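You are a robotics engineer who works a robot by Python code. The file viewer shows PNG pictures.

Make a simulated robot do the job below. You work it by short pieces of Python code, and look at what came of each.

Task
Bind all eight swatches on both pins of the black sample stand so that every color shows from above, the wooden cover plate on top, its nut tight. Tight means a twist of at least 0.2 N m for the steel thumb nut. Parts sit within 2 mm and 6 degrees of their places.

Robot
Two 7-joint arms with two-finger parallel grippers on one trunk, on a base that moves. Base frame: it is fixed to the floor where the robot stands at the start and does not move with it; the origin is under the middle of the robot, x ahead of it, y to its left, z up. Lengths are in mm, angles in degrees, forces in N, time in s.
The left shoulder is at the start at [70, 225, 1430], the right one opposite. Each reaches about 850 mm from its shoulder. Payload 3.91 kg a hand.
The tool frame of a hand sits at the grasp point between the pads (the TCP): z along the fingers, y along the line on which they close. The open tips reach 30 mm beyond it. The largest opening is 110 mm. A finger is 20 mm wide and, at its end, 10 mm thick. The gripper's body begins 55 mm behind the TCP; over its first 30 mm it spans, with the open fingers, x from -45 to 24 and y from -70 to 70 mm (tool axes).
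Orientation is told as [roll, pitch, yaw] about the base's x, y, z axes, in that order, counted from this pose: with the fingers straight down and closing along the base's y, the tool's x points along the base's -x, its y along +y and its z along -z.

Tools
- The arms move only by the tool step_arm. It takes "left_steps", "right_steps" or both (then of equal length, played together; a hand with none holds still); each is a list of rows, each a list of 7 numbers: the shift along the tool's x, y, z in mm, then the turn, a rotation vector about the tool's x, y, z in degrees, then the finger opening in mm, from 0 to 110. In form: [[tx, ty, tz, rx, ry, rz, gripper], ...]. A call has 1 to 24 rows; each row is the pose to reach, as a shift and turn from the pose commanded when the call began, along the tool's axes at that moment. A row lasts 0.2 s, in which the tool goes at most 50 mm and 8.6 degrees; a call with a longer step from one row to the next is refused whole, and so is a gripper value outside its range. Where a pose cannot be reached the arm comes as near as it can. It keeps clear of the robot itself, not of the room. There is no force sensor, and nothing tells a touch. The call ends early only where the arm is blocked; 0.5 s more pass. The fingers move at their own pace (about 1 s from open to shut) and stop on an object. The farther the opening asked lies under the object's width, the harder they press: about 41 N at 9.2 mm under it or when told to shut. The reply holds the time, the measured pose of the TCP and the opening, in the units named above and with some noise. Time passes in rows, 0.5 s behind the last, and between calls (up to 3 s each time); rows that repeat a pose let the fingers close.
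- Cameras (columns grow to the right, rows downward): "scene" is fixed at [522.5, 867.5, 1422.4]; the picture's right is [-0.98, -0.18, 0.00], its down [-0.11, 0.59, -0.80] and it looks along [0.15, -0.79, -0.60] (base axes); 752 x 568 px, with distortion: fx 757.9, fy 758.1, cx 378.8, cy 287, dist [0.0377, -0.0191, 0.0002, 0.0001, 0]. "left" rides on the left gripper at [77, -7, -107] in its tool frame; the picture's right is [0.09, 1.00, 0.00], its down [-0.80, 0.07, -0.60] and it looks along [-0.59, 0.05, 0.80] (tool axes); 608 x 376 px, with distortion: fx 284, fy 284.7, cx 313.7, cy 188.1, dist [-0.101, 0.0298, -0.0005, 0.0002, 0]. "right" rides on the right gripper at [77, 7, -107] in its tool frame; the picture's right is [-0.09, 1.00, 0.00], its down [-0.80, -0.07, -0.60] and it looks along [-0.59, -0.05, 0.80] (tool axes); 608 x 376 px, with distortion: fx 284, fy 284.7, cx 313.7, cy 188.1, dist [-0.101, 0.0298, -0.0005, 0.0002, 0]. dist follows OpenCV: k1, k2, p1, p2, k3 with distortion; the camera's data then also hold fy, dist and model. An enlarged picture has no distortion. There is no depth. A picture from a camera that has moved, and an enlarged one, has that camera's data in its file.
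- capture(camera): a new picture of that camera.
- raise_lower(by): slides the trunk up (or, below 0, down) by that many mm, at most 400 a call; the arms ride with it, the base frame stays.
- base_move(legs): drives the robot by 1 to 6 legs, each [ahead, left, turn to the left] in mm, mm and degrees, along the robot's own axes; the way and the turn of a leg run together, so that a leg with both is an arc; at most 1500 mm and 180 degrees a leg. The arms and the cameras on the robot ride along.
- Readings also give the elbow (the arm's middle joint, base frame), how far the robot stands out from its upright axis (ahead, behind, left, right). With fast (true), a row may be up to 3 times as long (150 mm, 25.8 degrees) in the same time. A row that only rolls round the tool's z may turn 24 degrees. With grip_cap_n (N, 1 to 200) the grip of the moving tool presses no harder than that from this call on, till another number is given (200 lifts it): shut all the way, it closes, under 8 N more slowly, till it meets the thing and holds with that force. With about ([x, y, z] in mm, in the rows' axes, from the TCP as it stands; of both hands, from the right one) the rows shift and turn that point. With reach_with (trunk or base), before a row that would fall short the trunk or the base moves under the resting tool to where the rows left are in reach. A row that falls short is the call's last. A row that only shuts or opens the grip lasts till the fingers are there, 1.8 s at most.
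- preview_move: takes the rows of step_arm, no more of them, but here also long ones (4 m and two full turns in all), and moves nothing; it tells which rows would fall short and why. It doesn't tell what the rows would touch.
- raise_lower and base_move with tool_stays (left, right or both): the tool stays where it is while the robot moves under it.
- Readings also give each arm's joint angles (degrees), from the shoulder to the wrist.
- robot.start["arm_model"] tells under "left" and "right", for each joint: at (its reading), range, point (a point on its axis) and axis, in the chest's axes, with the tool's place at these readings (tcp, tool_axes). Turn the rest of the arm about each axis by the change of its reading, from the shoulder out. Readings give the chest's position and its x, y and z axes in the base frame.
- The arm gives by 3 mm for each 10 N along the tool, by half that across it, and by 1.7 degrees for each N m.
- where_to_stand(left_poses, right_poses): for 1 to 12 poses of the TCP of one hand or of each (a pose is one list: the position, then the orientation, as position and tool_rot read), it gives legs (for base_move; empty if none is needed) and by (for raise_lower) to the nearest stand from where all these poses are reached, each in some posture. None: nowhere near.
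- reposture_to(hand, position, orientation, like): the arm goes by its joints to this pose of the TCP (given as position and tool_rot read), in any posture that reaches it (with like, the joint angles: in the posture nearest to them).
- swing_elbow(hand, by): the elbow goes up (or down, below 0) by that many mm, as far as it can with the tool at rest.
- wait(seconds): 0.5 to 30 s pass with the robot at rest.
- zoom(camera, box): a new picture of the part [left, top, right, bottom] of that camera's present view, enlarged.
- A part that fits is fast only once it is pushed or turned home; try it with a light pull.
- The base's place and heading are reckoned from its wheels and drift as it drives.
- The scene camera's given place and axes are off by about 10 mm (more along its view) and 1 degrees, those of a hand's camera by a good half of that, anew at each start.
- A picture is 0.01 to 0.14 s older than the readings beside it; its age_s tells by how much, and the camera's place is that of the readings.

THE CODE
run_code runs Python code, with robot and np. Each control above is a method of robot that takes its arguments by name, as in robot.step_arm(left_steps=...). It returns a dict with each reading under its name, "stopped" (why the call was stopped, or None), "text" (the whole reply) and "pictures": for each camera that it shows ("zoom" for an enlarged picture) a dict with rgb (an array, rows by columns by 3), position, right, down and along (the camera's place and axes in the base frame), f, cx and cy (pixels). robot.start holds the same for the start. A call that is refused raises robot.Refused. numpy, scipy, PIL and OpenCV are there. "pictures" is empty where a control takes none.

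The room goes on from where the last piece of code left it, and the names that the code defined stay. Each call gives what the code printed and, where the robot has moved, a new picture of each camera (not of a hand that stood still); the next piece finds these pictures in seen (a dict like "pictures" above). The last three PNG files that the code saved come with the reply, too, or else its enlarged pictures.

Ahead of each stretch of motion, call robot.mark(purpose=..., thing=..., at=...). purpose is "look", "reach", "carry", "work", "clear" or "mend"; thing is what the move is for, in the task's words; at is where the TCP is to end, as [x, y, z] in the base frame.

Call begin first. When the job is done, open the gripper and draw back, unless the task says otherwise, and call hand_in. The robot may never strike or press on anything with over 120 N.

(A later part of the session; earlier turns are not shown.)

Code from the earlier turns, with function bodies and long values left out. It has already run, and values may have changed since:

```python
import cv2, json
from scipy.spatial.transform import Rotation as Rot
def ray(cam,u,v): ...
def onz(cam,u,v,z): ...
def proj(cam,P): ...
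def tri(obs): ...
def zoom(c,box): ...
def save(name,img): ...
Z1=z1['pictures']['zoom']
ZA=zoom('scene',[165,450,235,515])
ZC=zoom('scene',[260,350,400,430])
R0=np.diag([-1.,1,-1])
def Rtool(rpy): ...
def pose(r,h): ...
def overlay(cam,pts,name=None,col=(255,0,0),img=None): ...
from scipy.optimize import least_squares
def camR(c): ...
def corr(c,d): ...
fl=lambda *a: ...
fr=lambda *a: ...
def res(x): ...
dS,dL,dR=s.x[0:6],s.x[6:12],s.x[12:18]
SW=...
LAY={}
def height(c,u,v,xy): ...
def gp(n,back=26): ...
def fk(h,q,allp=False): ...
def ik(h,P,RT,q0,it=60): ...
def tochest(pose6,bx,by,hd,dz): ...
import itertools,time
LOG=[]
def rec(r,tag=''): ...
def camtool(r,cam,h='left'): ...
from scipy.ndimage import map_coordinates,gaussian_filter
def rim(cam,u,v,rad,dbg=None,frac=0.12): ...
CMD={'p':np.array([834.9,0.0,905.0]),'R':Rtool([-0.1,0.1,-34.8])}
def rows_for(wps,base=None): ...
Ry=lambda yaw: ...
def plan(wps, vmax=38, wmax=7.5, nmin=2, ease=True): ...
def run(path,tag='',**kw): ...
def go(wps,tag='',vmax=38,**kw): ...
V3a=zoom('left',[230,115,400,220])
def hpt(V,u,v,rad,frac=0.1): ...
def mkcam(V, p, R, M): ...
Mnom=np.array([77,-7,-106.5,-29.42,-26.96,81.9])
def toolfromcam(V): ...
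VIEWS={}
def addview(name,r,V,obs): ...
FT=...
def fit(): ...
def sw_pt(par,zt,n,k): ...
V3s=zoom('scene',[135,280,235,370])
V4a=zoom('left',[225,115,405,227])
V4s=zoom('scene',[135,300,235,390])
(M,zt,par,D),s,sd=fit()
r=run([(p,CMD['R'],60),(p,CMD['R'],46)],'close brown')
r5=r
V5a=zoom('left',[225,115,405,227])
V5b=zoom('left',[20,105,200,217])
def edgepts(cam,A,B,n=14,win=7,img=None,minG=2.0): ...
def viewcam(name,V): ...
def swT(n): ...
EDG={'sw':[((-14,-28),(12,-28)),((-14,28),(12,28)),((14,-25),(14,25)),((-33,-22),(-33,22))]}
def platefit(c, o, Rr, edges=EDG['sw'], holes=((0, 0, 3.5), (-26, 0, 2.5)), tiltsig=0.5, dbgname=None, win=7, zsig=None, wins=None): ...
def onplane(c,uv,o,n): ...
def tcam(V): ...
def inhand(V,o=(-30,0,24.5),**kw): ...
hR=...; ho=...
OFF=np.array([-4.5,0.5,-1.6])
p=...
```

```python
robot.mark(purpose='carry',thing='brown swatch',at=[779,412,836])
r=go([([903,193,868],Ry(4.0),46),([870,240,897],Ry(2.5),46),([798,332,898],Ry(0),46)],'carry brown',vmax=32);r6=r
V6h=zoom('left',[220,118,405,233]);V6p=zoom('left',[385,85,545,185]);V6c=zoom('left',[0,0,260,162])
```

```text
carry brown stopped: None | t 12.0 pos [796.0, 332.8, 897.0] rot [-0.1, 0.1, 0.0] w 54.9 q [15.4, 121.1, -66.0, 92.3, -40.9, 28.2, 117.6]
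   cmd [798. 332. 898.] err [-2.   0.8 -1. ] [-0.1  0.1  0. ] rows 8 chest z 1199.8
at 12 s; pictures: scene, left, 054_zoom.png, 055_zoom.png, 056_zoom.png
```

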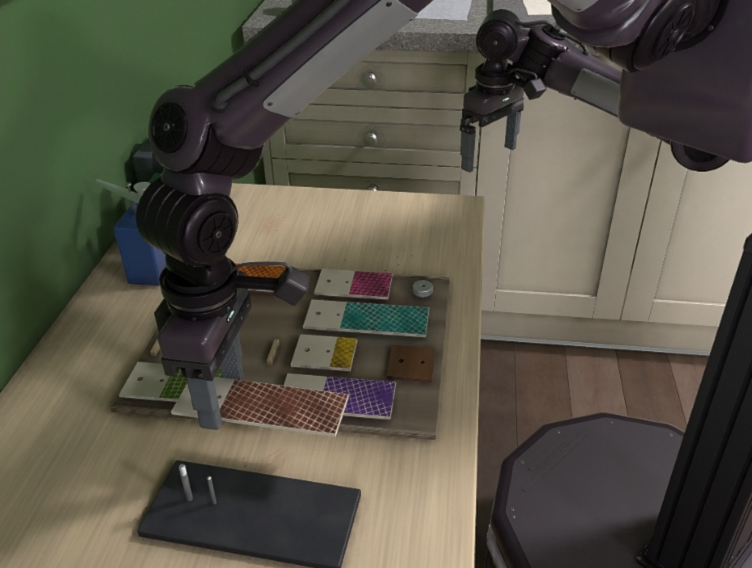

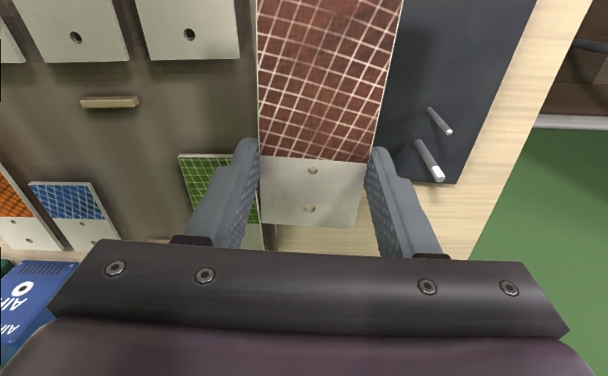

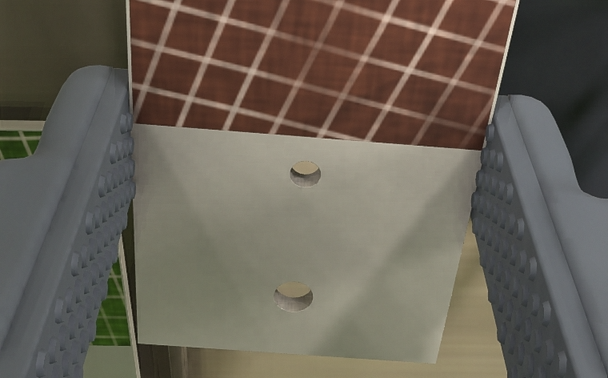

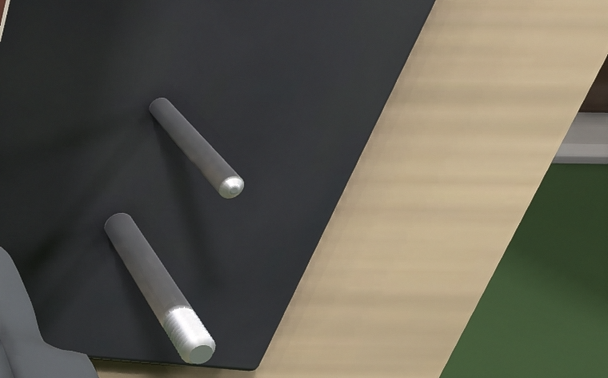

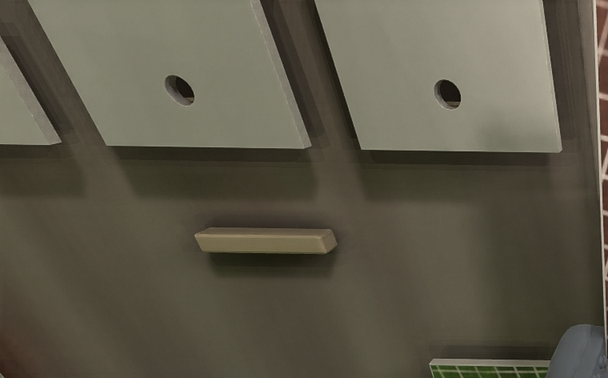

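```python
V6=seen['left']
V6q=zoom('left',[385,102,510,187]);V6d=zoom('left',[0,185,120,260])
V6s=zoom('scene',[150,440,275,534]);V6t=zoom('scene',[120,360,360,445])
SZ={}
for k,box in{'a':[280,262,405,356],'b':[280,330,405,424],'c':[380,270,460,390]}.items():SZ[k]=zoom('scene',box)
save('a.png',V6q['rgb']);save('b.png',V6s['rgb']);save('c.png',V6t['rgb'])
ho6=inhand(V6h)
```

```text
in hand: big hole [-30.42  -0.36  24.84] rot [ 0.08  0.07 -0.51] {'rms': 2.24, 'n': [12, 14, 14, 14], 'holes': [(18.7, 44.8, 72, 4.76), (22.6, 32.8, 49, 1.58)]}
at 12 s; pictures: a.png, b.png, c.png
```

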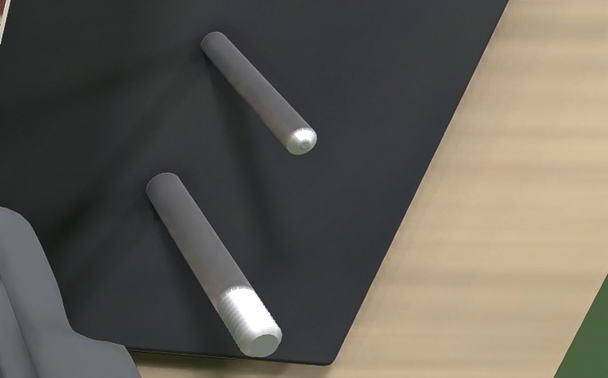

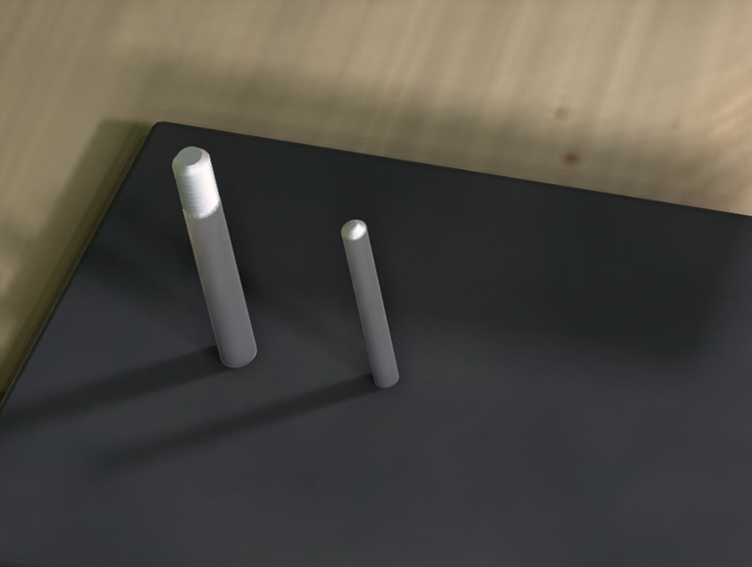

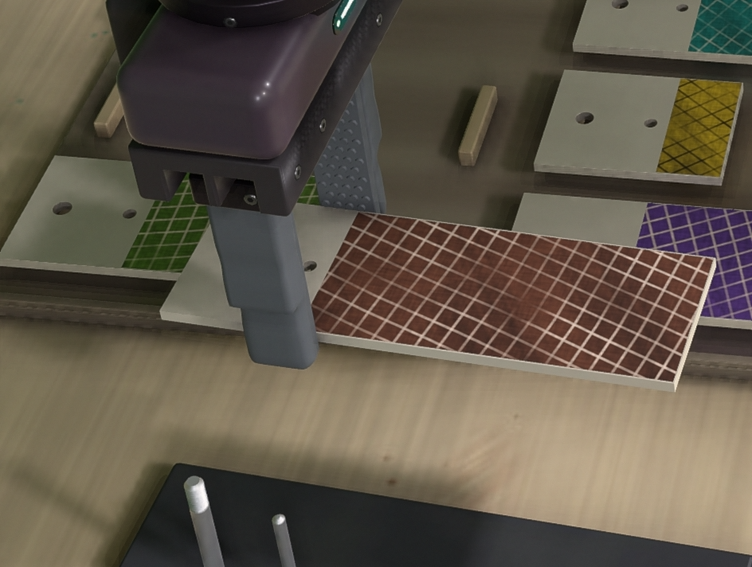

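```python
ALL=list(LAY)
def Rz(a):a=np.radians(a);return np.array([[np.cos(a),-np.sin(a),0],[np.sin(a),np.cos(a),0],[0,0,1]])
PAR={'M':M.copy(),'S':dS.copy(),'zt':np.array([zt]),'stand':np.array([811,412.5,-1.1,806.]),'pinh':np.array([49.4,38.5]),'Lb':np.array([172.])}
for n in ALL:PAR[n]=par[n].copy() if n in par else np.array([LAY[n]['big'][0]-4.5,LAY[n]['big'][1]+0.5,3.8])
for n,d in zip(VIEWS,D):PAR[n]=d.copy()
addview('V5',r5,V5a,[(V5b,'orange','b',hpt(V5b,177,288,19)),(V5b,'orange','s',hpt(V5b,106,166,15)),(V5b,'blue','s',hpt(V5b,538,196,14)),(V5b,'blue','b',hpt(V5b,567,313,17))]);PAR['V5']=np.zeros(6)
addview('V6',r6,V6h,[(V6c,'purple','b',hpt(V6c,447,94,14)),(V6c,'yellow','b',hpt(V6c,179,90,14))]);PAR['V6']=np.zeros(6)
def TP(P,v):
    w=VIEWS[v];d=P[v];return w['p']+d[:3],Rot.from_rotvec(d[3:],degrees=True).as_matrix()@w['R']
def CAM(P,v,V):
    return corr(V,P['S']) if v=='S' else mkcam(V,*TP(P,v),P['M'])
def SWP(n,x,y):return lambda P:np.array([P[n][0],P[n][1],P['zt'][0]])+Rz(P[n][2])@np.array([x,y,0.])
def PIN(k,h,st='stand'):return lambda P:np.array([P[st][0],P[st][1],P[st][3]])+Rz(P[st][2])@np.array([-26.*k,0,P['pinh'][k] if h=='top' else h])
PT=[];LN=[]
for v,w in VIEWS.items():
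    for V,n,k,uv in w['obs']:PT.append((v,V,SWP(n,0 if k=='b' else -26,0),uv,0.4))
for n,vv in SW.items():
    for j,(x,rad) in enumerate(((0,5),(-26,3.7))):
        c,info=rim(Z1,*vv[j],rad)
        if info[3]<0.3 and np.linalg.norm(c-vv[j])<1.5:PT.append(('S',Z1,SWP(n,x,0),c,0.3))
        else:print('skip',n,j,c,info)
PT+=[('S',V4s,SWP('green',0,0),hpt(V4s,94,495,16),0.4),('S',V4s,SWP('green',-26,0),hpt(V4s,229,506,12),0.4),('S',V4s,SWP('brown',-26,0),hpt(V4s,358,254,11),0.4),('S',V3s,SWP('blue',0,0),hpt(V3s,353,149,14),0.4),
 ('S',ZC,SWP('purple',0,0),hpt(ZC,183,289,14),0.4),('S',ZC,SWP('purple',-26,0),hpt(ZC,303,298,10),0.4),('S',ZC,SWP('yellow',0,0),hpt(ZC,251,67,13),0.4),('S',ZC,SWP('yellow',-26,0),hpt(ZC,364,76,10),0.4)]
PT+=[('S',ZA,PIN(0,'top'),np.array([216,138.]),1.5),('V6',V6q,PIN(0,'top'),np.array([263.5,345.5]),1.0),('S',V6s,PIN(1,'top'),np.array([353.5,226.]),2),('V6',V6q,PIN(1,'top'),np.array([305,144.]),2),
     ('S',ZA,PIN(0,0),np.array([286,424.]),2.5),('S',ZA,PIN(1,0),np.array([500,461.]),2.5),('V6',V6q,PIN(0,0),np.array([163,187.]),2),('V6',V6q,PIN(1,0),np.array([213,42.]),2)]
# held swatch, tied to the hand camera
def HELD(v,V,o,Rr):
    c=tcam(V);Rc=camR(c);oc=Rc.T@(o-c['position']);Rrc=Rc.T@Rr
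    def f(x,y,z=0.):
        def g(P):
            cc=CAM(P,v,V);xx=14-P['Lb'][0] if x=='end' else x
            return cc['position']+camR(cc)@(oc+Rrc@np.array([xx,y,z]))
        return g
    return f
hb=HELD('V6',V6h,ho,hR)
PT+=[('S',V6t,hb(14,28),np.array([161,312.]),1.5),('S',V6t,hb('end',28),np.array([677,383.]),1.5),('S',V6t,hb('end',-28),np.array([716,259.]),1.5),('S',V6t,hb(-33,-28),np.array([358,213.]),1.5)]
def solve(keys=None,verbose=True):
    keys=keys or list(PAR);sz=np.cumsum([0]+[len(PAR[k]) for k in keys])
    def un(x):
        P=dict(PAR);P.update({k:x[sz[i]:sz[i+1]] for i,k in enumerate(keys)});return P
    def res(x):
        P=un(x);Mx=P['M'];r=[];cache={}
        def cam(v,V):
            if (v,id(V)) not in cache:cache[(v,id(V))]=CAM(P,v,V)
            return cache[(v,id(V))]
        r+=[(Mx[:3]-Mnom[:3])/4,(Mx[3:]-Mnom[3:])/.6,P['S'][:3]/15,P['S'][3:]/1.2]
        for V,Q,u,v in FT:r.append((proj(mkcam(V,np.zeros(3),np.eye(3),Mx),Q)-[u,v])*160/V['f']/0.4)
        for v,w in VIEWS.items():
            if v in keys:
                p,R=TP(P,v);r+=[P[v][:3]/0.9,P[v][3:]/0.1,(p-w['pc'])/1.2,Rot.from_matrix(R@w['Rc'].T).as_rotvec(degrees=True)/0.15]
        for v,V,f,uv,sg in PT:r.append((proj(cam(v,V),f(P))-uv)/sg)
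        for v,V,f,e,sg in LN:
            c=cam(v,V);a,b=proj(c,f(P,c));t=(b-a)/np.linalg.norm(b-a);r.append((e-a)@[-t[1],t[0]]/sg)
        return np.concatenate(r)
    s=least_squares(res,np.concatenate([PAR[k] for k in keys]),loss='soft_l1',f_scale=2,x_scale='jac');PAR.update(un(s.x))
    sd=np.sqrt(np.diag(np.linalg.pinv(s.jac.T@s.jac)))
    if verbose:
        print('cost',s.cost,len(s.fun))
        for i,k in enumerate(keys):print(k,PAR[k],'+-',sd[sz[i]:sz[i+1]])
    return s
t0=time.time();s=solve(verbose=False);print(time.time()-t0)
def SIL(k,sgn,h0,h1,st='stand'):
    def f(P,c):
        a,b=PIN(k,h0,st)(P),PIN(k,h1,st)(P);n=np.cross(a-c['position'],[0,0,1]);n/=np.linalg.norm(n)
        return np.array([a,b])+sgn*n*(3.0,2.0)[k]
    return f
for v,V in(('S',ZA),('V6',V6q)):
    for k in(0,1):
        for sg in(-1,1):
            f=SIL(k,sg,4,33);c=CAM(PAR,v,V);LN.append((v,V,f,edgepts(c,*f(PAR,c),n=8,win=6,minG=1),0.8))
for A,B in(((14,-5),(14,26)),((-33,-26),(-33,15)),((13,28),(-3,28)),((-40,28),(-150,28)),((-40,-28),(-150,-28))):
    f=(lambda A,B:lambda P,c:np.array([hb(*A)(P),hb(*B)(P)]))(A,B)
    if A[0] in(14,-33):c=CAM(PAR,'S',V6t);LN.append(('S',V6t,f,edgepts(c,*f(PAR,c),n=8,win=4),0.6))
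s=solve()
for v,V,f,uv,sg in PT[-12:]:print(v,proj(CAM(PAR,v,V),f(PAR))-uv)
for v,V,f,e,sg in LN:
    c=CAM(PAR,v,V);a,b=proj(c,f(PAR,c));t=(b-a)/np.linalg.norm(b-a);print(v,((e-a)@[-t[1],t[0]]).round(1))
```

```text
rim [176.92 288.01] (23.4, 46.2, 70, 0.14)
  rim [105.71 165.88] (19.6, 38.5, 69, 0.12)
  rim [537.55 195.76] (22.1, 32.3, 72, 0.15)
  rim [566.42 312.91] (26.0, 39.5, 63, 0.13)
  rim [447.04  93.85] (23.6, 32.1, 66, 0.13)
  rim [179.16  89.7 ] (20.8, 36.7, 59, 0.15)
skip purple 1 [450.86 383.41] (5.7, 9.5, 54, 0.32)
  rim [ 93.54 494.49] (24.6, 39.9, 54, 0.17)
  rim [228.63 506.06] (16.5, 28.2, 61, 0.16)
  rim [356.87 254.11] (15.2, 30.2, 58, 0.46)
  rim [356.96 150.21] (23.2, 36.3, 59, 1.49)
  rim [182.73 288.47] (22.1, 33.2, 58, 0.15)
  rim [302.97 298.36] (15.7, 23.4, 65, 0.11)
  rim [251.07  67.16] (19.4, 31.3, 62, 0.14)
  rim [364.01  75.59] (13.9, 22.2, 65, 0.13)
14.382610559463501
cost 61.94099738252302 306
M [  75.73   -4.85 -100.39  -28.8   -27.25   82.49] +- [0.32 0.29 0.42 0.1  0.08 0.12]
S [-0.57 -9.96 13.51  0.61 -0.75  0.31] +- [1.91 1.37 0.95 0.07 0.11 0.1 ]
zt [815.47] +- [0.57]
stand [809.83 411.41  -1.05 807.25] +- [0.68 0.52 0.16 0.69]
pinh [48.95 38.27] +- [0.32 0.43]
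Lb [170.52] +- [0.42]
orange [943.16  50.45   3.63] +- [0.5  0.42 0.18]
blue [938.54 122.32   3.67] +- [0.44 0.39 0.19]
brown [934.11 194.2    3.62] +- [0.43 0.39 0.17]
green [929.44 266.03   3.48] +- [0.47 0.41 0.28]
magenta [760.71  38.74   3.47] +- [0.54 0.62 1.02]
teal [756.31 110.55   3.78] +- [0.47 0.58 0.92]
yellow [751.59 182.69   3.75] +- [0.44 0.53 0.4 ]
purple [747.01 254.4    3.49] +- [0.47 0.52 0.38]
V1 [-0.64  0.98  0.17  0.03  0.01  0.02] +- [0.56 0.53 0.58 0.07 0.07 0.05]
V2 [ 0.19  0.33 -0.93  0.    0.01 -0.05] +- [0.5  0.4  0.5  0.07 0.08 0.07]
V3 [ 0.34  0.44 -1.69  0.02  0.02  0.02] +- [0.34 0.34 0.37 0.06 0.08 0.05]
V4 [ 0.49 -0.25  0.56  0.01  0.06 -0.03] +- [0.35 0.34 0.38 0.06 0.08 0.05]
V5 [ 0.27 -0.37 -0.11  0.02  0.02  0.08] +- [0.38 0.35 0.42 0.07 0.08 0.07]
V6 [-0.42 -0.31  0.06 -0.05 -0.07  0.1 ] +- [0.51 0.49 0.49 0.07 0.08 0.06]
S [-1.23 -0.6 ]
V6 [-0.02 -0.61]
S [-0.95 -0.11]
V6 [-0.37 -0.07]
S [-0.06  0.02]
S [0.67 0.04]
V6 [-0.3  -0.13]
V6 [0.09 0.61]
S [-2.33 -0.91]
S [-1.1   1.21]
S [ 1.13 -1.07]
S [ 0.41 -2.4 ]
S [-0.  -0.1 -0.1 -0.  -0.1 -0.  -0.1 -0.1]
S [0.1 0.2 0.2 0.2 0.1 0.1 0.1 0.1]
S [-0.1 -0.1 -0.1 -0.1 -0.1 -0.1 -0.1 -0.1]
S [ 0.1  0.1  0.1  0.1  0.1  0.   0.  -0. ]
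V6 [0.3 0.2 0.1 0.2 0.2 0.2 0.1 0.2]
V6 [-0.6 -0.3 -0.3 -0.3 -0.1 -0.1 -0.2 -0.1]
V6 [0.3 0.3 0.3 0.3 0.2 0.3 0.4 0.4]
V6 [-0.6 -0.6  0.1  0.2 -0.8 -1.   0.4  0.3]
S [0.5 0.1 0.  0.2 0.4 0.2 0.3 0.3]
S [-0.1  0.1  0.1 -0.   0.1 -3.4 -0.2  0.1]
at 12 s; pictures: none, as the robot has not moved
```

```python
M=PAR['M'].copy();ho,hR=inhand(V5a)
def tool_for(ho,hR,ztop,st=None):
    # tool pose that puts the held plate's big hole (top face) over the big pin at height ztop
    st=PAR['stand'] if st is None else st
    yaw=st[2]-Rot.from_matrix(R0.T@hR).as_rotvec(degrees=True)[2];R=Ry(yaw)
    return np.array([st[0],st[1],ztop])-R@ho,R
pt,Rt=tool_for(ho,hR,856.2+4+4);print(pt)
E=np.array([-2,0.5,-0.7])
r=go([(pt-E+[3,-14,5],Rt,46),(pt-E,Rt,46)],'hover brown',vmax=22);r7=r
V7h=zoom('left',[220,118,405,233]);V7s=zoom('scene',[130,430,290,551]);V7=robot.capture(camera='left')['pictures']['left']
```

```text
in hand: big hole [-30.38  -0.37  24.82] rot [ 0.05  0.06 -0.51] {'rms': 0.53, 'n': [14, 13, 8, 14], 'holes': [(30.2, 40.0, 69, 0.13), (26.4, 31.5, 62, 0.12)]}
[779.46 412.06 889.02]
hover brown stopped: None | t 13.3 pos [779.4, 414.3, 889.9] rot [-0.1, 0.1, -0.4] w 54.9 q [16.2, 119.0, -76.4, 81.4, -34.7, 35.0, 110.0]
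   cmd [781.46 411.56 889.72] err [-2.06  2.74  0.18] [-0.1   0.1   0.14] rows 4 chest z 1199.8
at 13 s; pictures: scene, left, 066_zoom.png, 067_zoom.png
```

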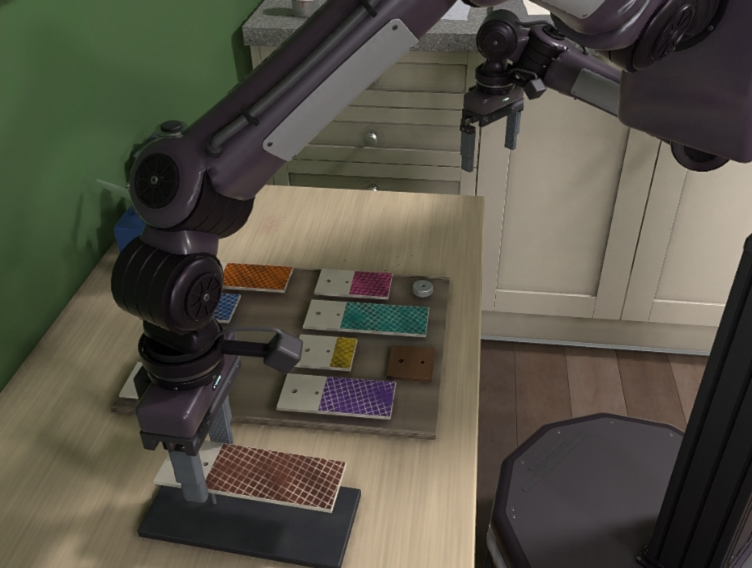

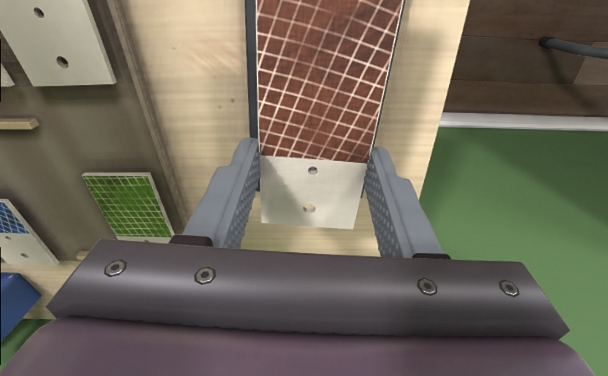

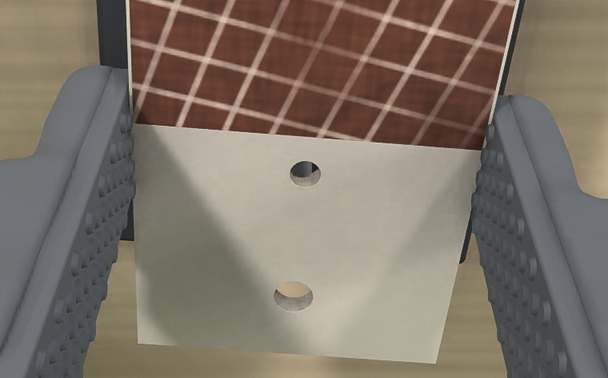

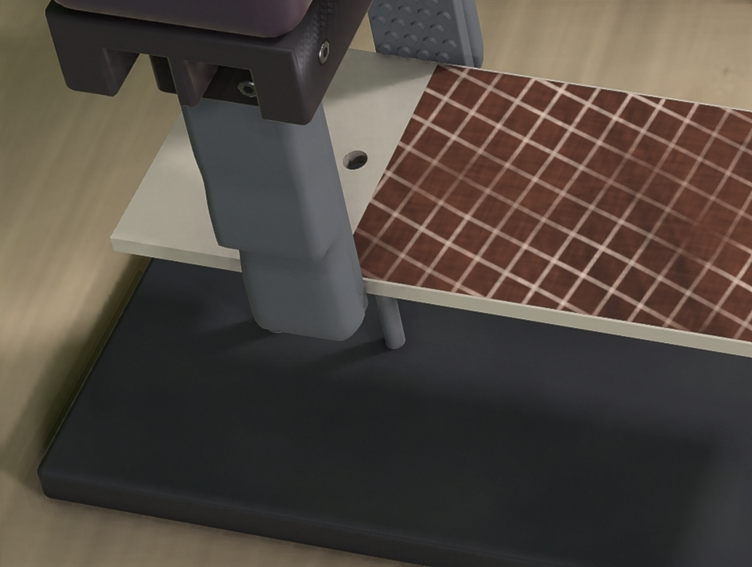

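```python
V7c=zoom('left',[0,0,160,100]);V7e=zoom('left',[225,0,425,124]);V7z=zoom('left',[262,155,363,218])
def near(V,c,Pw,rad):
    uv=proj(c,Pw);rp=rad*V['f']/((Pw-c['position'])@c['along'])*0.9
    g=gaussian_filter(V['rgb'].astype(float).mean(2),rp/2);u0,v0=int(uv[0]),int(uv[1]);k=int(rp*1.5)
    sub=g[max(v0-k,0):v0+k,max(u0-k,0):u0+k];j=np.unravel_index(sub.argmin(),sub.shape)
    uv2,info=rim(V,max(u0-k,0)+j[1],max(v0-k,0)+j[0]+0.15*rp,rp,frac=0.1);print('  near',uv,uv2,info);return uv2,info
addview('V7',r7,V7h,[]);PAR['V7']=np.zeros(6)
c=CAM(PAR,'V7',V7c)
for x,rad in((0,3.5),(-26,2.5)):
    uv,info=near(V7c,c,SWP('purple',x,0)(PAR),rad);PT.append(('V7',V7c,SWP('purple',x,0),uv,0.4))
hb7=HELD('V7',V7h,ho,hR)
PT.append(('S',V7s,hb7(-26,0),hpt(V7s,355,160,11),0.4))
solve(['V7'])
def addheld(hb,Vs,segs,sg=0.6,win=5):
    for A,B in segs:
        f=(lambda A,B:lambda P,c:np.array([hb(*A)(P),hb(*B)(P)]))(A,B);c=CAM(PAR,'S',Vs);LN.append(('S',Vs,f,edgepts(c,*f(PAR,c),n=8,win=win),sg))
addheld(hb7,V7s,[((14,-2),(14,26)),((-33,-26),(-33,15))])
s=solve(['M','S','zt','stand','pinh','purple','yellow','V6','V7'])
print('held big',hb7(0,0)(PAR),'small',hb7(-26,0)(PAR),'pins',PIN(0,'top')(PAR),PIN(1,'top')(PAR))
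print('tool',TP(PAR,'V7')[0])
c=CAM(PAR,'V7',V7z);im=V7z['rgb'].copy()
for sg in(-1,1):
    a,b=proj(c,SIL(0,sg,0,49)(PAR,c));cv2.line(im,tuple(a.round().astype(int)),tuple(b.round().astype(int)),(255,0,0),1)
save('a.png',im);save('b.png',V7e['rgb'])
```

```text
near [223.06 227.36] [234.21 228.12] (31.7, 56.6, 59, 0.18)
  near [128.68  44.95] [140.48  45.64] (25.5, 48.6, 44, 0.12)
  rim [354.64 159.49] (18.1, 25.3, 71, 0.1)
cost 55.88527457027345 252
V7 [ 0.13 -1.94 -0.07  0.   -0.01 -0.04] +- [0.18 0.28 0.35 0.04 0.07 0.05]
cost 58.766198618327465 280
M [  75.73   -4.85 -100.39  -28.8   -27.25   82.49] +- [0.05 0.05 0.25 0.01 0.01 0.01]
S [ -0.15 -10.    13.39   0.61  -0.77   0.32] +- [0.78 0.83 0.39 0.04 0.04 0.03]
zt [815.47] +- [0.25]
stand [809.73 411.46  -1.03 807.28] +- [0.21 0.25 0.11 0.47]
pinh [48.95 38.27] +- [0.31 0.43]
purple [746.95 254.44   3.61] +- [0.13 0.17 0.2 ]
yellow [751.53 182.7    3.76] +- [0.11 0.18 0.37]
V6 [-0.51 -0.26  0.1  -0.05 -0.07  0.11] +- [0.22 0.26 0.31 0.06 0.07 0.05]
V7 [ 0.12 -2.01 -0.18  0.01  0.04 -0.03] +- [0.24 0.32 0.35 0.05 0.07 0.05]
held big [809.83 411.65 864.82] small [783.83 412.08 864.91] pins [809.73 411.46 856.24] [783.74 411.93 845.56]
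tool [779.52 412.29 889.72]
at 13 s; pictures: a.png, b.png
```

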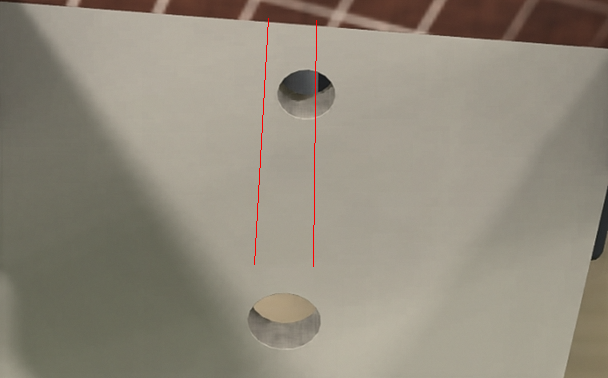

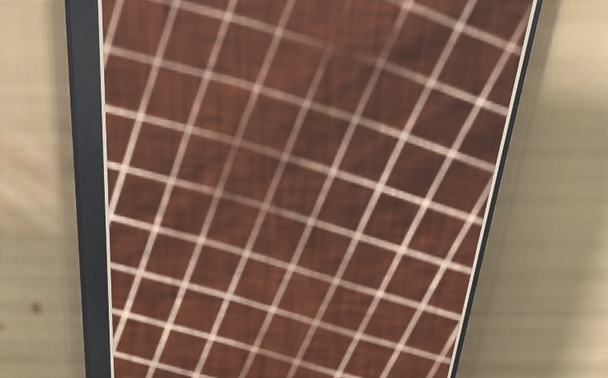

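```python
p0=CMD['p']+[-0.1,-0.2,0]
r=run([(p0+[0,0,-d],CMD['R'],46) for d in(2.5,6,10,15,20,25)],'thread brown');r8=r
V8h=zoom('left',[220,118,405,233]);V8s=zoom('scene',[130,430,290,551]);V8c=zoom('left',[0,0,160,100])
save('a.png',V8h['rgb']);save('b.png',V8s['rgb'])
print(inhand(V8h,holes=())[0])
```

```text
thread brown stopped: None | t 15.0 pos [780.8, 412.8, 865.2] rot [-0.1, 0.1, -0.4] w 54.9 q [16.4, 115.6, -77.7, 79.5, -33.5, 33.5, 110.3]
   cmd [781.36 411.36 864.72] err [-0.56  1.44  0.48] [-0.1   0.1   0.14] rows 6 chest z 1199.8
in hand: big hole [-30.39  -0.37  24.81] rot [ 0.14  0.07 -0.52] {'rms': 0.78, 'n': [14, 14, 13, 14], 'holes': []}
[-30.39  -0.37  24.81]
at 15 s; pictures: scene, left, a.png, b.png
```

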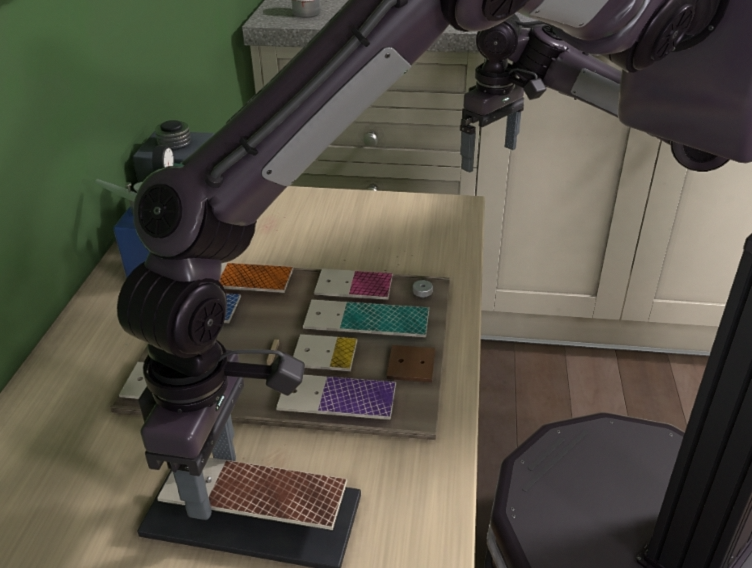

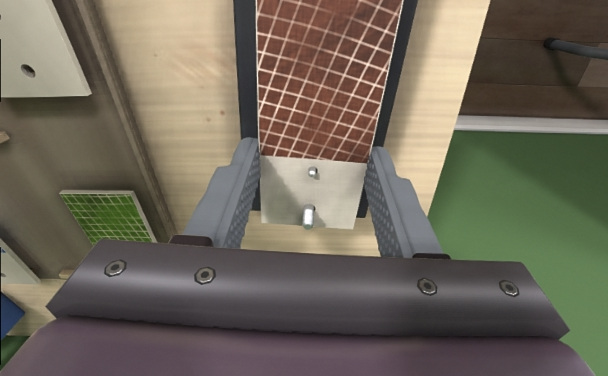

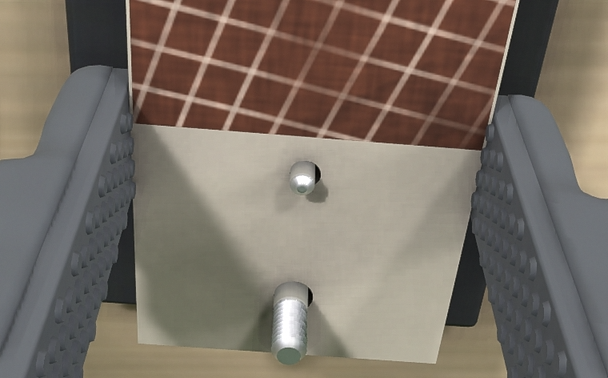

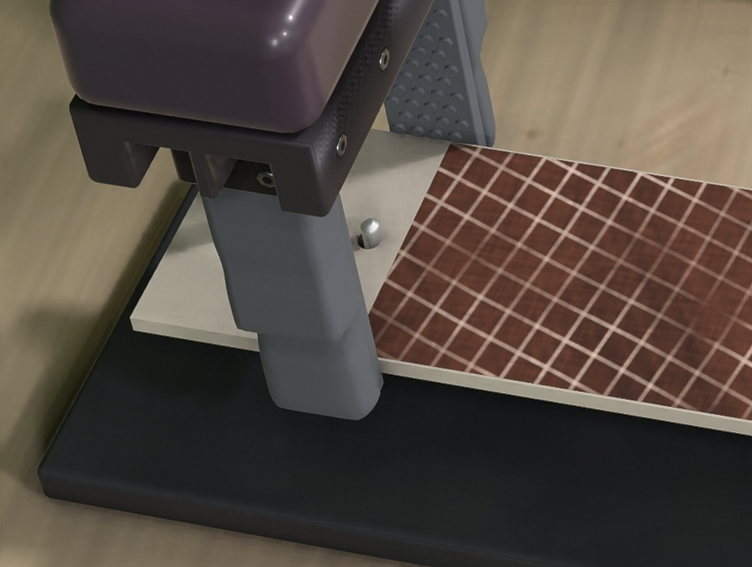

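```python
addview('V8',r8,V8h,[]);PAR['V8']=np.zeros(6)
c=CAM(PAR,'V8',V8c);uv,info=near(V8c,c,SWP('purple',0,0)(PAR),3.5);PT.append(('V8',V8c,SWP('purple',0,0),uv,0.5))
PT+=[('V8',V8h,PIN(0,'top'),np.array([289,355.]),1.0),('V8',V8h,PIN(1,'top'),np.array([301.5,188.5]),1.5)]
hb8=HELD('V8',V8h,ho,hR);solve(['V8'],False)
addheld(hb8,V8s,[((14,2),(14,26)),((-33,-26),(-33,15))]);solve(['V8'])
p8=TP(PAR,'V8')[0];print('tool',p8,'held big',hb8(0,0)(PAR),'small',hb8(-26,0)(PAR))
```

```text
near [ 97.78 250.67] [104.21 257.37] (35.3, 66.0, 61, 0.27)
cost 57.49255860277444 290
V8 [-0.78 -0.26  0.24  0.02  0.03 -0.06] +- [0.12 0.14 0.21 0.07 0.07 0.04]
tool [780.02 412.54 865.44] held big [810.34 411.89 840.54] small [784.34 412.33 840.63]
at 15 s; pictures: none, as the robot has not moved
```

```python
p0=CMD['p']+[-0.6,-0.5,0]
path=[(p0+[0,0,-d],CMD['R'],46) for d in(5,12,19,24.5,27.2)]
r=run(path+[(path[-1][0],CMD['R'],64)],'seat brown');r9=r
V9h=zoom('left',[220,118,405,233]);V9s=zoom('scene',[130,440,290,561])
print(inhand(V9h,o=(-30.4,-0.4,26.5),holes=())[0])
```

```text
seat brown stopped: None | t 16.8 pos [780.3, 411.2, 839.8] rot [0.0, 0.0, -0.3] w 63.8 q [16.8, 112.1, -79.3, 77.8, -31.9, 31.6, 110.8]
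   cmd [780.76 410.86 837.52] err [-0.46  0.34  2.28] [ 0.   -0.    0.24] rows 6 chest z 1200.2
in hand: big hole [-30.57   0.3   24.81] rot [0.07 1.15 0.14] {'rms': 1.66, 'n': [12, 13, 4, 5], 'holes': []}
[-30.57   0.3   24.81]
at 17 s; pictures: scene, left, 079_zoom.png, 080_zoom.png
```

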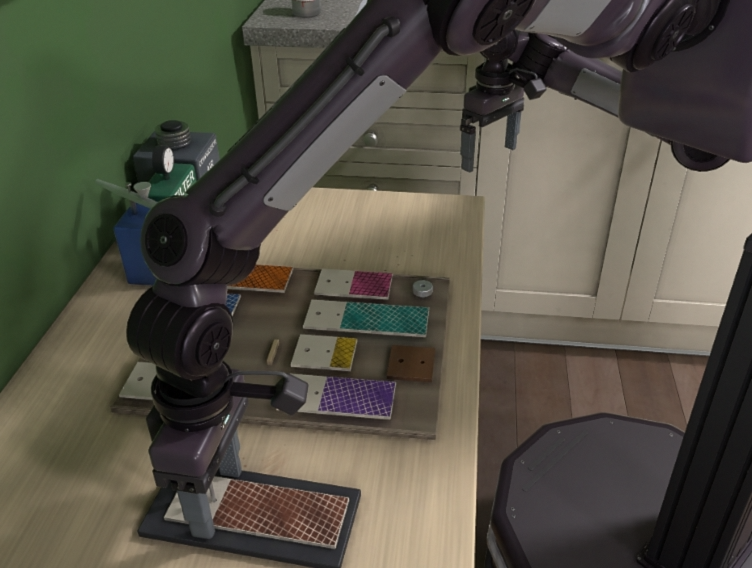

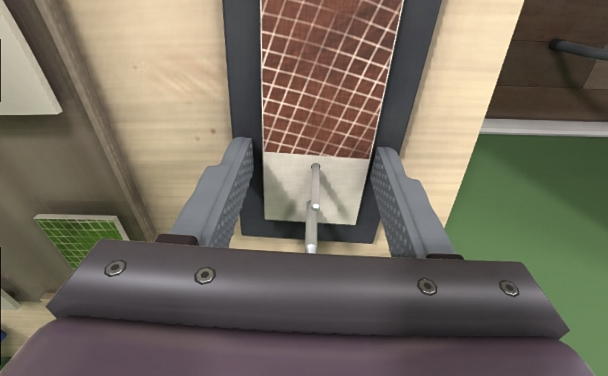

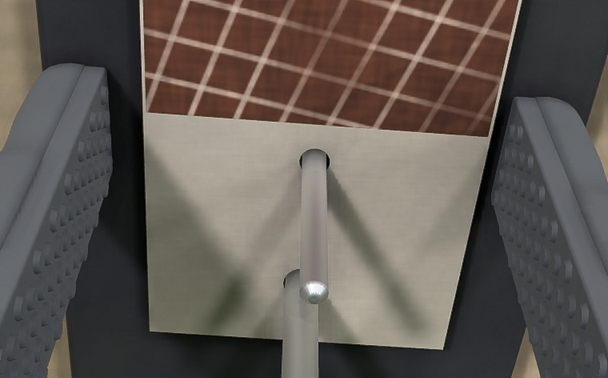

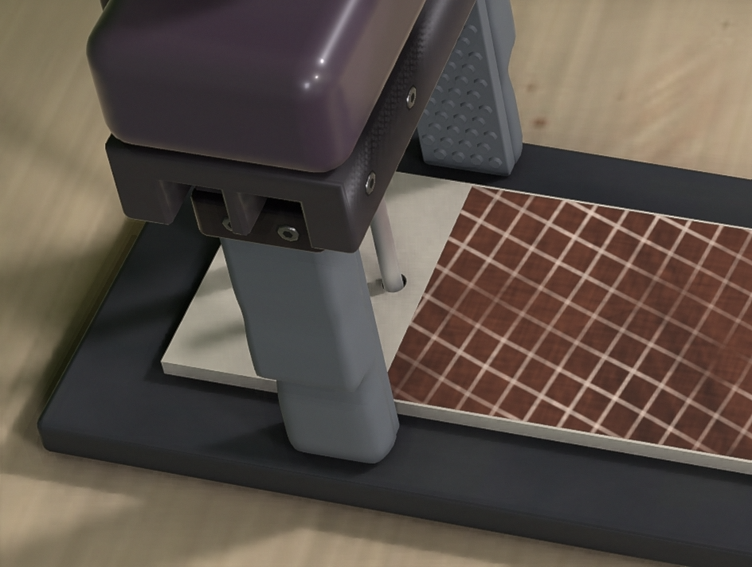

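```python
print(inhand(V9h,o=(-30.4,0.3,27.5),holes=(),wins=(12,7,4))[0])
def STP(x,y,z=-0.5):return lambda P:np.array([P['stand'][0],P['stand'][1],P['stand'][3]])+Rz(P['stand'][2])@np.array([x,y,z])
def tostand(p):st=PAR['stand'];return Rz(st[2]).T@(p-[st[0],st[1],st[3]])
for v,V in(('V7',V7e),('V7',V7h),('V8',V8h),('V6',V6q)):
    c=CAM(PAR,v,V)
    for lab,A,B in(('-y',(-100,-44),(-25,-44)),('+y',(-100,44),(25,44)),('far-',(34,-41),(34,-36)),('far+',(34,37),(34,41))):
        e=edgepts(c,STP(*A)(PAR),STP(*B)(PAR),n=16 if 'y' in lab else 4,win=5)
        if len(e):print(v,lab,np.array([tostand(onz(c,*p,PAR['stand'][3]-0.5)) for p in e])[:,1 if 'y' in lab else 0].round(1))
```

```text
in hand: big hole [-30.08   1.23  28.22] rot [-0.01 -0.15 -0.21] {'rms': 0.48, 'n': [14, 14, 12, 14], 'holes': []}
[-30.08   1.23  28.22]
V7 -y [-44.8 -44.8 -44.8 -44.8 -44.7 -44.7 -44.7 -44.7 -44.7 -44.6 -44.6 -44.6 -44.6 -44.6]
V7 +y [43.5 43.5 43.5 43.5 43.6 43.6 43.6 43.6 43.6]
V7 -y [-44.6]
V7 +y [43.6 43.6 43.6 43.4 43.6]
V7 far- [34.6 34.7 34.7]
V8 -y [-44.8 -44.7 -44.7]
V8 +y [44.4 44.5 44.6 44.  43.7 44.2 43.1 44.6]
V8 far- [34.7 34.7 34.7 34.7]
V8 far+ [33.8 34.5 34.5 34.5]
V6 +y [44.4 44.4 44.4 44.5 44.5 44.5 44.5 44.6]
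V6 far+ [34.5 34.5 34.5 34.4]
at 17 s; pictures: none, as the robot has not moved
```

```python
def edgepol(cam,A,B,out,n=12,win=7,pol=1,minG=3):
    # brightness edge with a known sign along the 3-D direction out
    g=gaussian_filter(cam['rgb'].astype(float).mean(2),0.8);Hh,Ww=g.shape
    A=np.array(A);B=np.array(B);a,b=proj(cam,A),proj(cam,B);t=(b-a)/np.linalg.norm(b-a);nn=np.array([-t[1],t[0]])
    if (proj(cam,A+out)-a)@nn<0:nn=-nn
    res=[]
    for s_ in np.linspace(0,1,n):
        c=proj(cam,A+(B-A)*s_)
        if not(win<c[0]<Ww-win and win<c[1]<Hh-win):continue
        k=np.arange(-win,win+.01,0.25);pr=np.mean([map_coordinates(g,[(c+k[:,None]*nn+o*t)[:,1],(c+k[:,None]*nn+o*t)[:,0]],order=1,mode='nearest') for o in(-2,-1,0,1,2)],0)
        d=pol*np.gradient(pr,0.25);i=d.argmax()
        if d[i]<minG or i<3 or i>len(k)-4:continue
        lo,hi=max(0,i-6),min(len(k),i+7);w=np.clip(d[lo:hi]-0.6*d[i],0,None);res.append(c+nn*(w*k[lo:hi]).sum()/w.sum())
    return np.array(res).reshape(-1,2)
for v,V in(('V7',V7e),('V7',V7h),('V8',V8h)):
    c=CAM(PAR,v,V)
    for lab,A,B,o in(('-y',(-70,-44.6),(-12,-44.6),[0,-1,0]),('+y',(-70,44.6),(-12,44.6),[0,1,0])):
        e=edgepol(c,STP(*A)(PAR),STP(*B)(PAR),np.array(o),n=12,win=6)
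        if len(e):print(v,lab,np.array([tostand(onz(c,*p,PAR['stand'][3]-0.5)) for p in e])[:,1].round(2))
addview('V9',r9,V9h,[]);PAR['V9']=np.zeros(6)
PT.append(('V9',V9h,PIN(1,'top'),np.array([314,295.5]),1.5))
o9,R9=inhand(V9h,o=(-30.08,1.23,28.2),holes=());hb9=HELD('V9',V9h,o9,R9)
def addstand(v,V,segs,win=7,sg=0.6):
    for A,B,o in segs:
        c=CAM(PAR,v,V);e=edgepol(c,STP(*A)(PAR),STP(*B)(PAR),np.array(o),n=8,win=win)
        if len(e):LN.append((v,V,(lambda A,B:lambda P,c:np.array([STP(*A)(P),STP(*B)(P)]))(A,B),e,sg))
addstand('V9',V9h,[((-65,-44.7),(-45,-44.7),[0,-1,0]),((-65,44.5),(-45,44.5),[0,1,0])],win=12)
for sg in(-1,1):
    f=SIL(1,sg,7,33);c=CAM(PAR,'V9',V9h);LN.append(('V9',V9h,f,edgepts(c,*f(PAR,c),n=4,win=8,minG=1),2))
solve(['V9'],False);addheld(hb9,V9s,[((14,2),(14,26)),((-33,-26),(-33,25))],win=8);solve(['V9'])
print('tool',TP(PAR,'V9')[0],'seated big',hb9(0,0)(PAR),'small',hb9(-26,0)(PAR))
```

```text
V7 -y [-44.75 -44.74 -44.71 -44.69 -44.65 -44.67 -44.64 -44.63 -44.58]
V7 +y [44.62 44.65 44.67 44.7  44.71 44.71 44.73 44.77]
V7 -y [-44.58 -44.56]
V7 +y [44.74 44.75 44.76 44.78 44.53]
V8 -y [-44.75 -44.73 -44.82]
V8 +y [44.43 44.44 44.46 44.47]
in hand: big hole [-30.08   1.23  28.22] rot [-0.01 -0.15 -0.21] {'rms': 0.48, 'n': [14, 14, 12, 14], 'holes': []}
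cost 58.964009217775754 316
V9 [-0.94 -0.52  0.08  0.02  0.03 -0.05] +- [0.15 0.08 0.31 0.08 0.08 0.07]
tool [779.36 410.68 839.88] seated big [809.43 411.74 811.64] small [783.43 411.99 811.59]
at 17 s; pictures: none, as the robot has not moved
```

```python
def grasp_pose(n,z,back=30):
    x,y,a=PAR[n];return np.array([x,y,z])-Rz(a)@np.array([back,0,0]),Ry(a+0.2)
def to_pre(n,label,E=np.array([-1.2,0.4,0.5]),z=858,via=None):
    p0=CMD['p'].copy();R_0=CMD['R']
    pg,Rg=grasp_pose(n,z)
    robot.mark(purpose='reach',thing=label,at=[round(float(pg[0])),round(float(pg[1])),841])
    d=pg-p0;d[2]=0;L=np.linalg.norm(d);u=d/L
    wps=[(np.r_[p0[:2]+u[:2]*3,880],R_0,64),(np.r_[p0[:2]+u[:2]*30,899],R_0,64),(np.r_[pg[:2]-u[:2]*35,880],Rg,64),(pg-E,Rg,64)]
    r=go(wps,'pre '+n);return r
def look_pre(r,name):
    V=zoom('left',[222,100,402,212]);p,R=pose(r,'left')
    x,y,a=PAR[name];o=R.T@(np.array([x,y,PAR['zt'][0]])-p)
    o,Rr,info=platefit(tcam(V),o,R.T@Rz(a),wins=(9,6,4),dbgname='a.png')
    print('swatch in tool frame',o,Rot.from_matrix(R0.T@Rr).as_rotvec(degrees=True),info);return o,Rr
r=to_pre('teal','teal swatch');o,Rr=look_pre(r,'teal')
```

```text
pre teal stopped: stopped in row 2 (right hand): the arm was blocked (arm near the robot's body); the commanded pose is now the measured one | t 17.5 pos [780.6, 411.1, 839.8] rot [0.0, 0.1, -0.3] w 63.9 q [15.0, 112.3, -78.6, 78.1, -30.6, 31.9, 111.8]
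   cmd [727.58 108.17 857.5 ] err [ 53.02 302.93 -17.7 ] [-0.    0.1  -4.28] rows 11 chest z 1200.9
Traceback (most recent call last):
  File "code38", line 16, in <module>
    r=to_pre('teal','teal swatch');o,Rr=look_pre(r,'teal')
                                        ~~~~~~~~^^^^^^^^^^
  File "code38", line 14, in look_pre
    o,Rr,info=platefit(tcam(V),o,R.T@Rz(a),wins=(9,6,4),dbgname='a.png')
              ~~~~~~~~^^^^^^^^^^^^^^^^^^^^^^^^^^^^^^^^^^^^^^^^^^^^^^^^^^
  File "code27", line 12, in platefit
    sub=g[max(v0-k,0):v0+k,max(u0-k,0):u0+k];j=np.unravel_index(sub.argmin(),sub.shape)
                                                                ~~~~~~~~~~^^
ValueError: attempt to get argmin of an empty sequence
at 18 s; pictures: scene, 083_zoom.png
```

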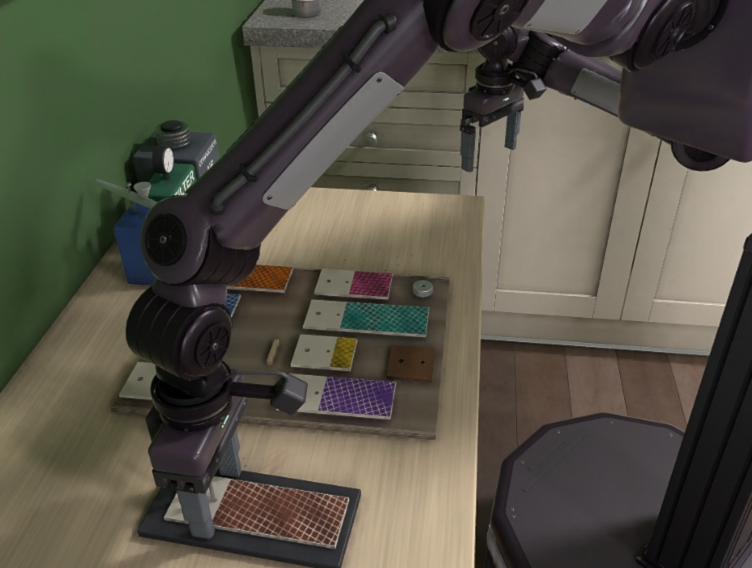

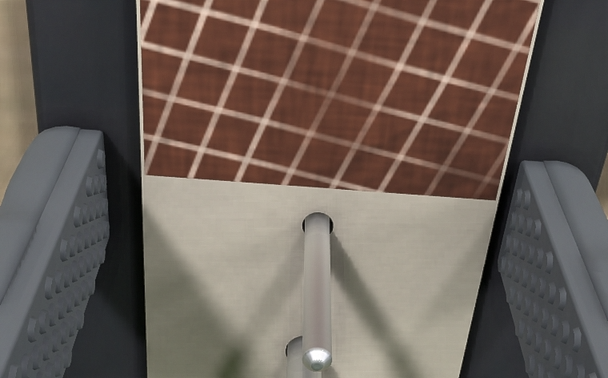

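```python
r=LOG[-1][1];print(r['text']);print(LOG[-2][1]['text'])
CMD['p']=np.array([780.0,410.9,839.8]);CMD['R']=Rtool([0,0.05,-0.3])
seq=[([780,408,880],CMD['R'],64),([775,381,899],CMD['R'],64),([733,143,880],Ry(3.9),64),([727.6,108.2,857.5],Ry(3.9),64)]
print(robot.preview_move(left_steps=rows_for(seq))['text'])
```

```text
time_s: 17.5
left_position: [780.6, 411.1, 839.8]
left_tool_rot: [0.0, 0.1, -0.3]
left_gripper_width: 63.9
left_joint angles: [15.0, 112.3, -78.6, 78.1, -30.6, 31.9, 111.8]
left_elbow: [574.6, 291.1, 1292.2]
right_position: [571.2, -394.7, 832.6]
right_tool_rot: [-0.1, 0.1, -34.8]
right_gripper_width: 110.1
right_joint angles: [6.5, -6.5, -20.4, 103.6, -10.0, -112.3, 30.3]
right_elbow: [234.8, -320.0, 907.7]
left joints allow a turn about the tool's z of: [340.0, -70.0]
trunk travel left (down, up): [-695.0, 245.0]
robot x, y, heading: [244.8, -99.5, -34.7]
stands out: [491.0, 265.0, 786.0, 283.0]
chest position: [245.4, -98.0, 1200.9]
chest axes: [[0.8212, -0.5706, -0.0021], [0.5706, 0.8212, -0.0026], [0.0032, 0.001, 1.0]]
stopped in row 2 (right hand): the arm was blocked (arm near the robot's body); the commanded pose is now the measured one
time_s: 16.8
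left_position: [780.3, 411.2, 839.8]
left_tool_rot: [0.0, 0.0, -0.3]
left_gripper_width: 63.8
left_joint angles: [16.8, 112.1, -79.3, 77.8, -31.9, 31.6, 110.8]
left_elbow: [570.4, 293.9, 1292.6]
right_position: [571.0, -394.9, 832.5]
right_tool_rot: [-0.1, 0.1, -34.8]
right_gripper_width: 110.1
right_joint angles: [6.5, -6.5, -20.4, 103.6, -10.0, -112.3, 30.3]
right_elbow: [238.1, -317.8, 906.0]
left joints allow a turn about the tool's z of: [340.0, -70.0]
trunk travel left (down, up): [-695.0, 245.0]
robot x, y, heading: [244.8, -99.5, -34.7]
stands out: [491.0, 265.0, 786.0, 283.0]
chest position: [244.1, -98.7, 1200.2]
chest axes: [[0.8213, -0.5706, -0.0018], [0.5706, 0.8213, -0.0021], [0.0027, 0.0007, 1.0]]
every row is in reach
at 18 s; pictures: scene
```

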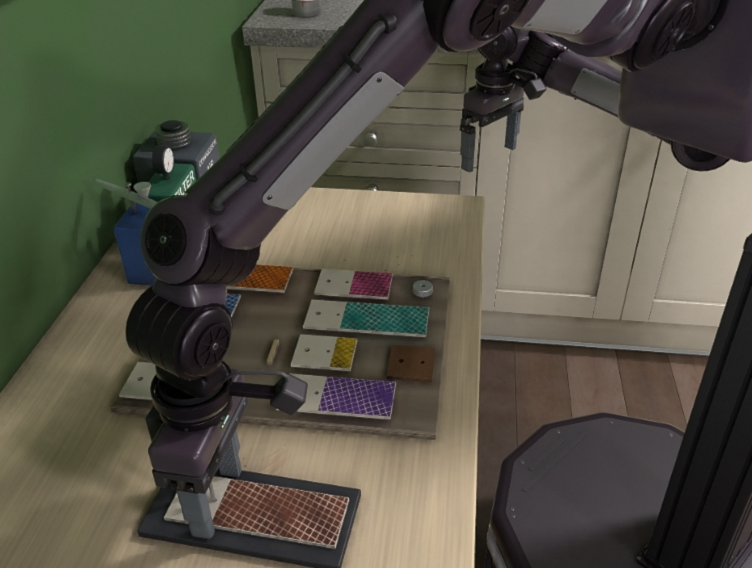

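```python
robot.mark(purpose='mend',thing='right elbow near the trunk',at=[571,-395,833])
r=rec(robot.swing_elbow(hand='right',by=40),'elbow');print(r['text'])
```

```text
elbow stopped: None | t 17.9 pos [780.6, 411.1, 839.8] rot [0.0, 0.1, -0.3] w 63.9 q [15.1, 112.3, -78.6, 78.1, -30.6, 31.9, 111.8]
time_s: 17.9
left_position: [780.6, 411.1, 839.8]
left_tool_rot: [0.0, 0.1, -0.3]
left_gripper_width: 63.9
left_joint angles: [15.1, 112.3, -78.6, 78.1, -30.6, 31.9, 111.8]
left_elbow: [573.0, 293.6, 1293.1]
right_position: [571.2, -394.7, 832.6]
right_tool_rot: [-0.1, 0.1, -34.8]
right_gripper_width: 110.1
right_joint angles: [6.5, -6.5, -20.4, 103.6, -10.0, -112.3, 30.3]
right_elbow: [234.8, -320.0, 907.7]
right hand out of reach, approached as far as the arm can: row 1
trunk travel left (down, up): [-695.0, 245.0]
robot x, y, heading: [244.8, -99.5, -34.7]
stands out: [491.0, 265.0, 786.0, 283.0]
chest position: [245.4, -98.1, 1200.9]
chest axes: [[0.8213, -0.5705, -0.0021], [0.5705, 0.8213, -0.0026], [0.0033, 0.0009, 1.0]]
at 18 s; pictures: scene
```

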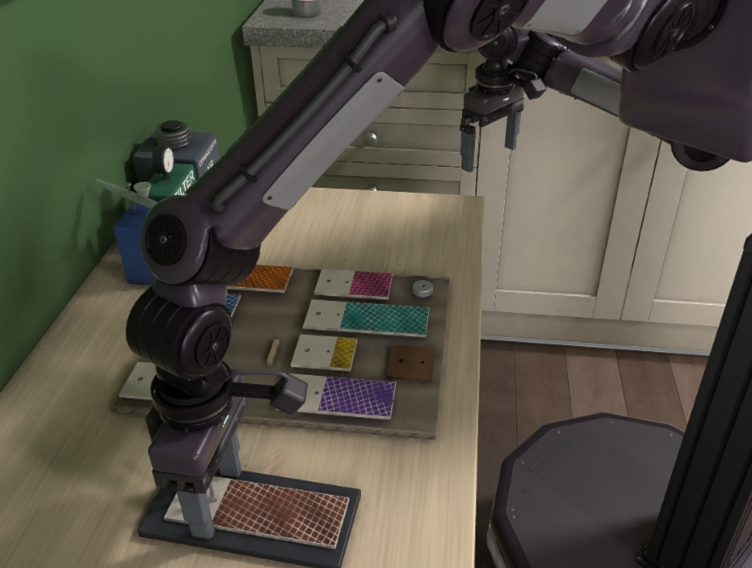

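```python
for rows in ([[0,0,0,0,0,0,110]],[[0,-30,0,0,0,0,110],[0,-60,0,0,0,0,110]],[[0,-30,10,0,-7,0,110],[0,-60,20,0,-14,0,110]],[[0,-30,10,0,7,0,110],[0,-60,20,0,14,0,110]],[[-30,-30,0,0,0,0,110],[-60,-60,0,0,0,0,110]]):
    print(rows[-1],robot.preview_move(right_steps=rows)['text'])
qr=r['right_joint angles'];p,R,pts,axs=fk('right',qr,True);print(p,pts)
pr,Rr_=pose(r,'right');print(Rot.from_matrix(Rr_@Rot.from_rotvec([0,-14,0],degrees=True).as_matrix()@R0.T).as_euler('xyz',degrees=True),(Rr_@Rot.from_rotvec([0,-14,0],degrees=True).as_matrix())[:,2])
Zr=zoom('scene',[440,0,752,236])
```

```text
[0, 0, 0, 0, 0, 0, 110] every row is in reach
[0, -60, 0, 0, 0, 0, 110] right hand would fall short: row 1, 2 (row 1: the arm would meet the robot's body; short by 28.0 mm and 0.0 degrees; another posture of the arm reaches the last pose; with reach_with the robot looks for a place from which the rows are in reach)
[0, -60, 20, 0, -14, 0, 110] every row is in reach
[0, -60, 20, 0, 14, 0, 110] right hand would fall short: row 1, 2 (row 1: the arm would meet the robot's body; short by 30.0 mm and 7.0 degrees; another posture of the arm reaches the last pose; with reach_with the robot looks for a place from which the rows are in reach)
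[-60, -60, 0, 0, 0, 0, 110] right hand would fall short: row 1, 2 (row 1: the arm would meet the robot's body; short by 39.0 mm and 0.0 degrees; another posture of the arm reaches the last pose; with reach_with the robot looks for a place from which the rows are in reach)
[ 434.36  -58.87 -365.37] [[  65.2  -157.6     0.1 ]
 [  65.2  -227.6    -0.  ]
 [  75.69 -217.27  -88.76]
 [ 118.49 -186.25 -293.01]
 [ 373.95  -94.14 -204.03]
 [ 433.77  -59.2  -175.37]
 [ 433.92  -59.05 -230.37]]
[ -0.1  -13.9  -34.78] [ 0.2  -0.14 -0.97]
at 18 s; pictures: scene, 094_zoom.png
```

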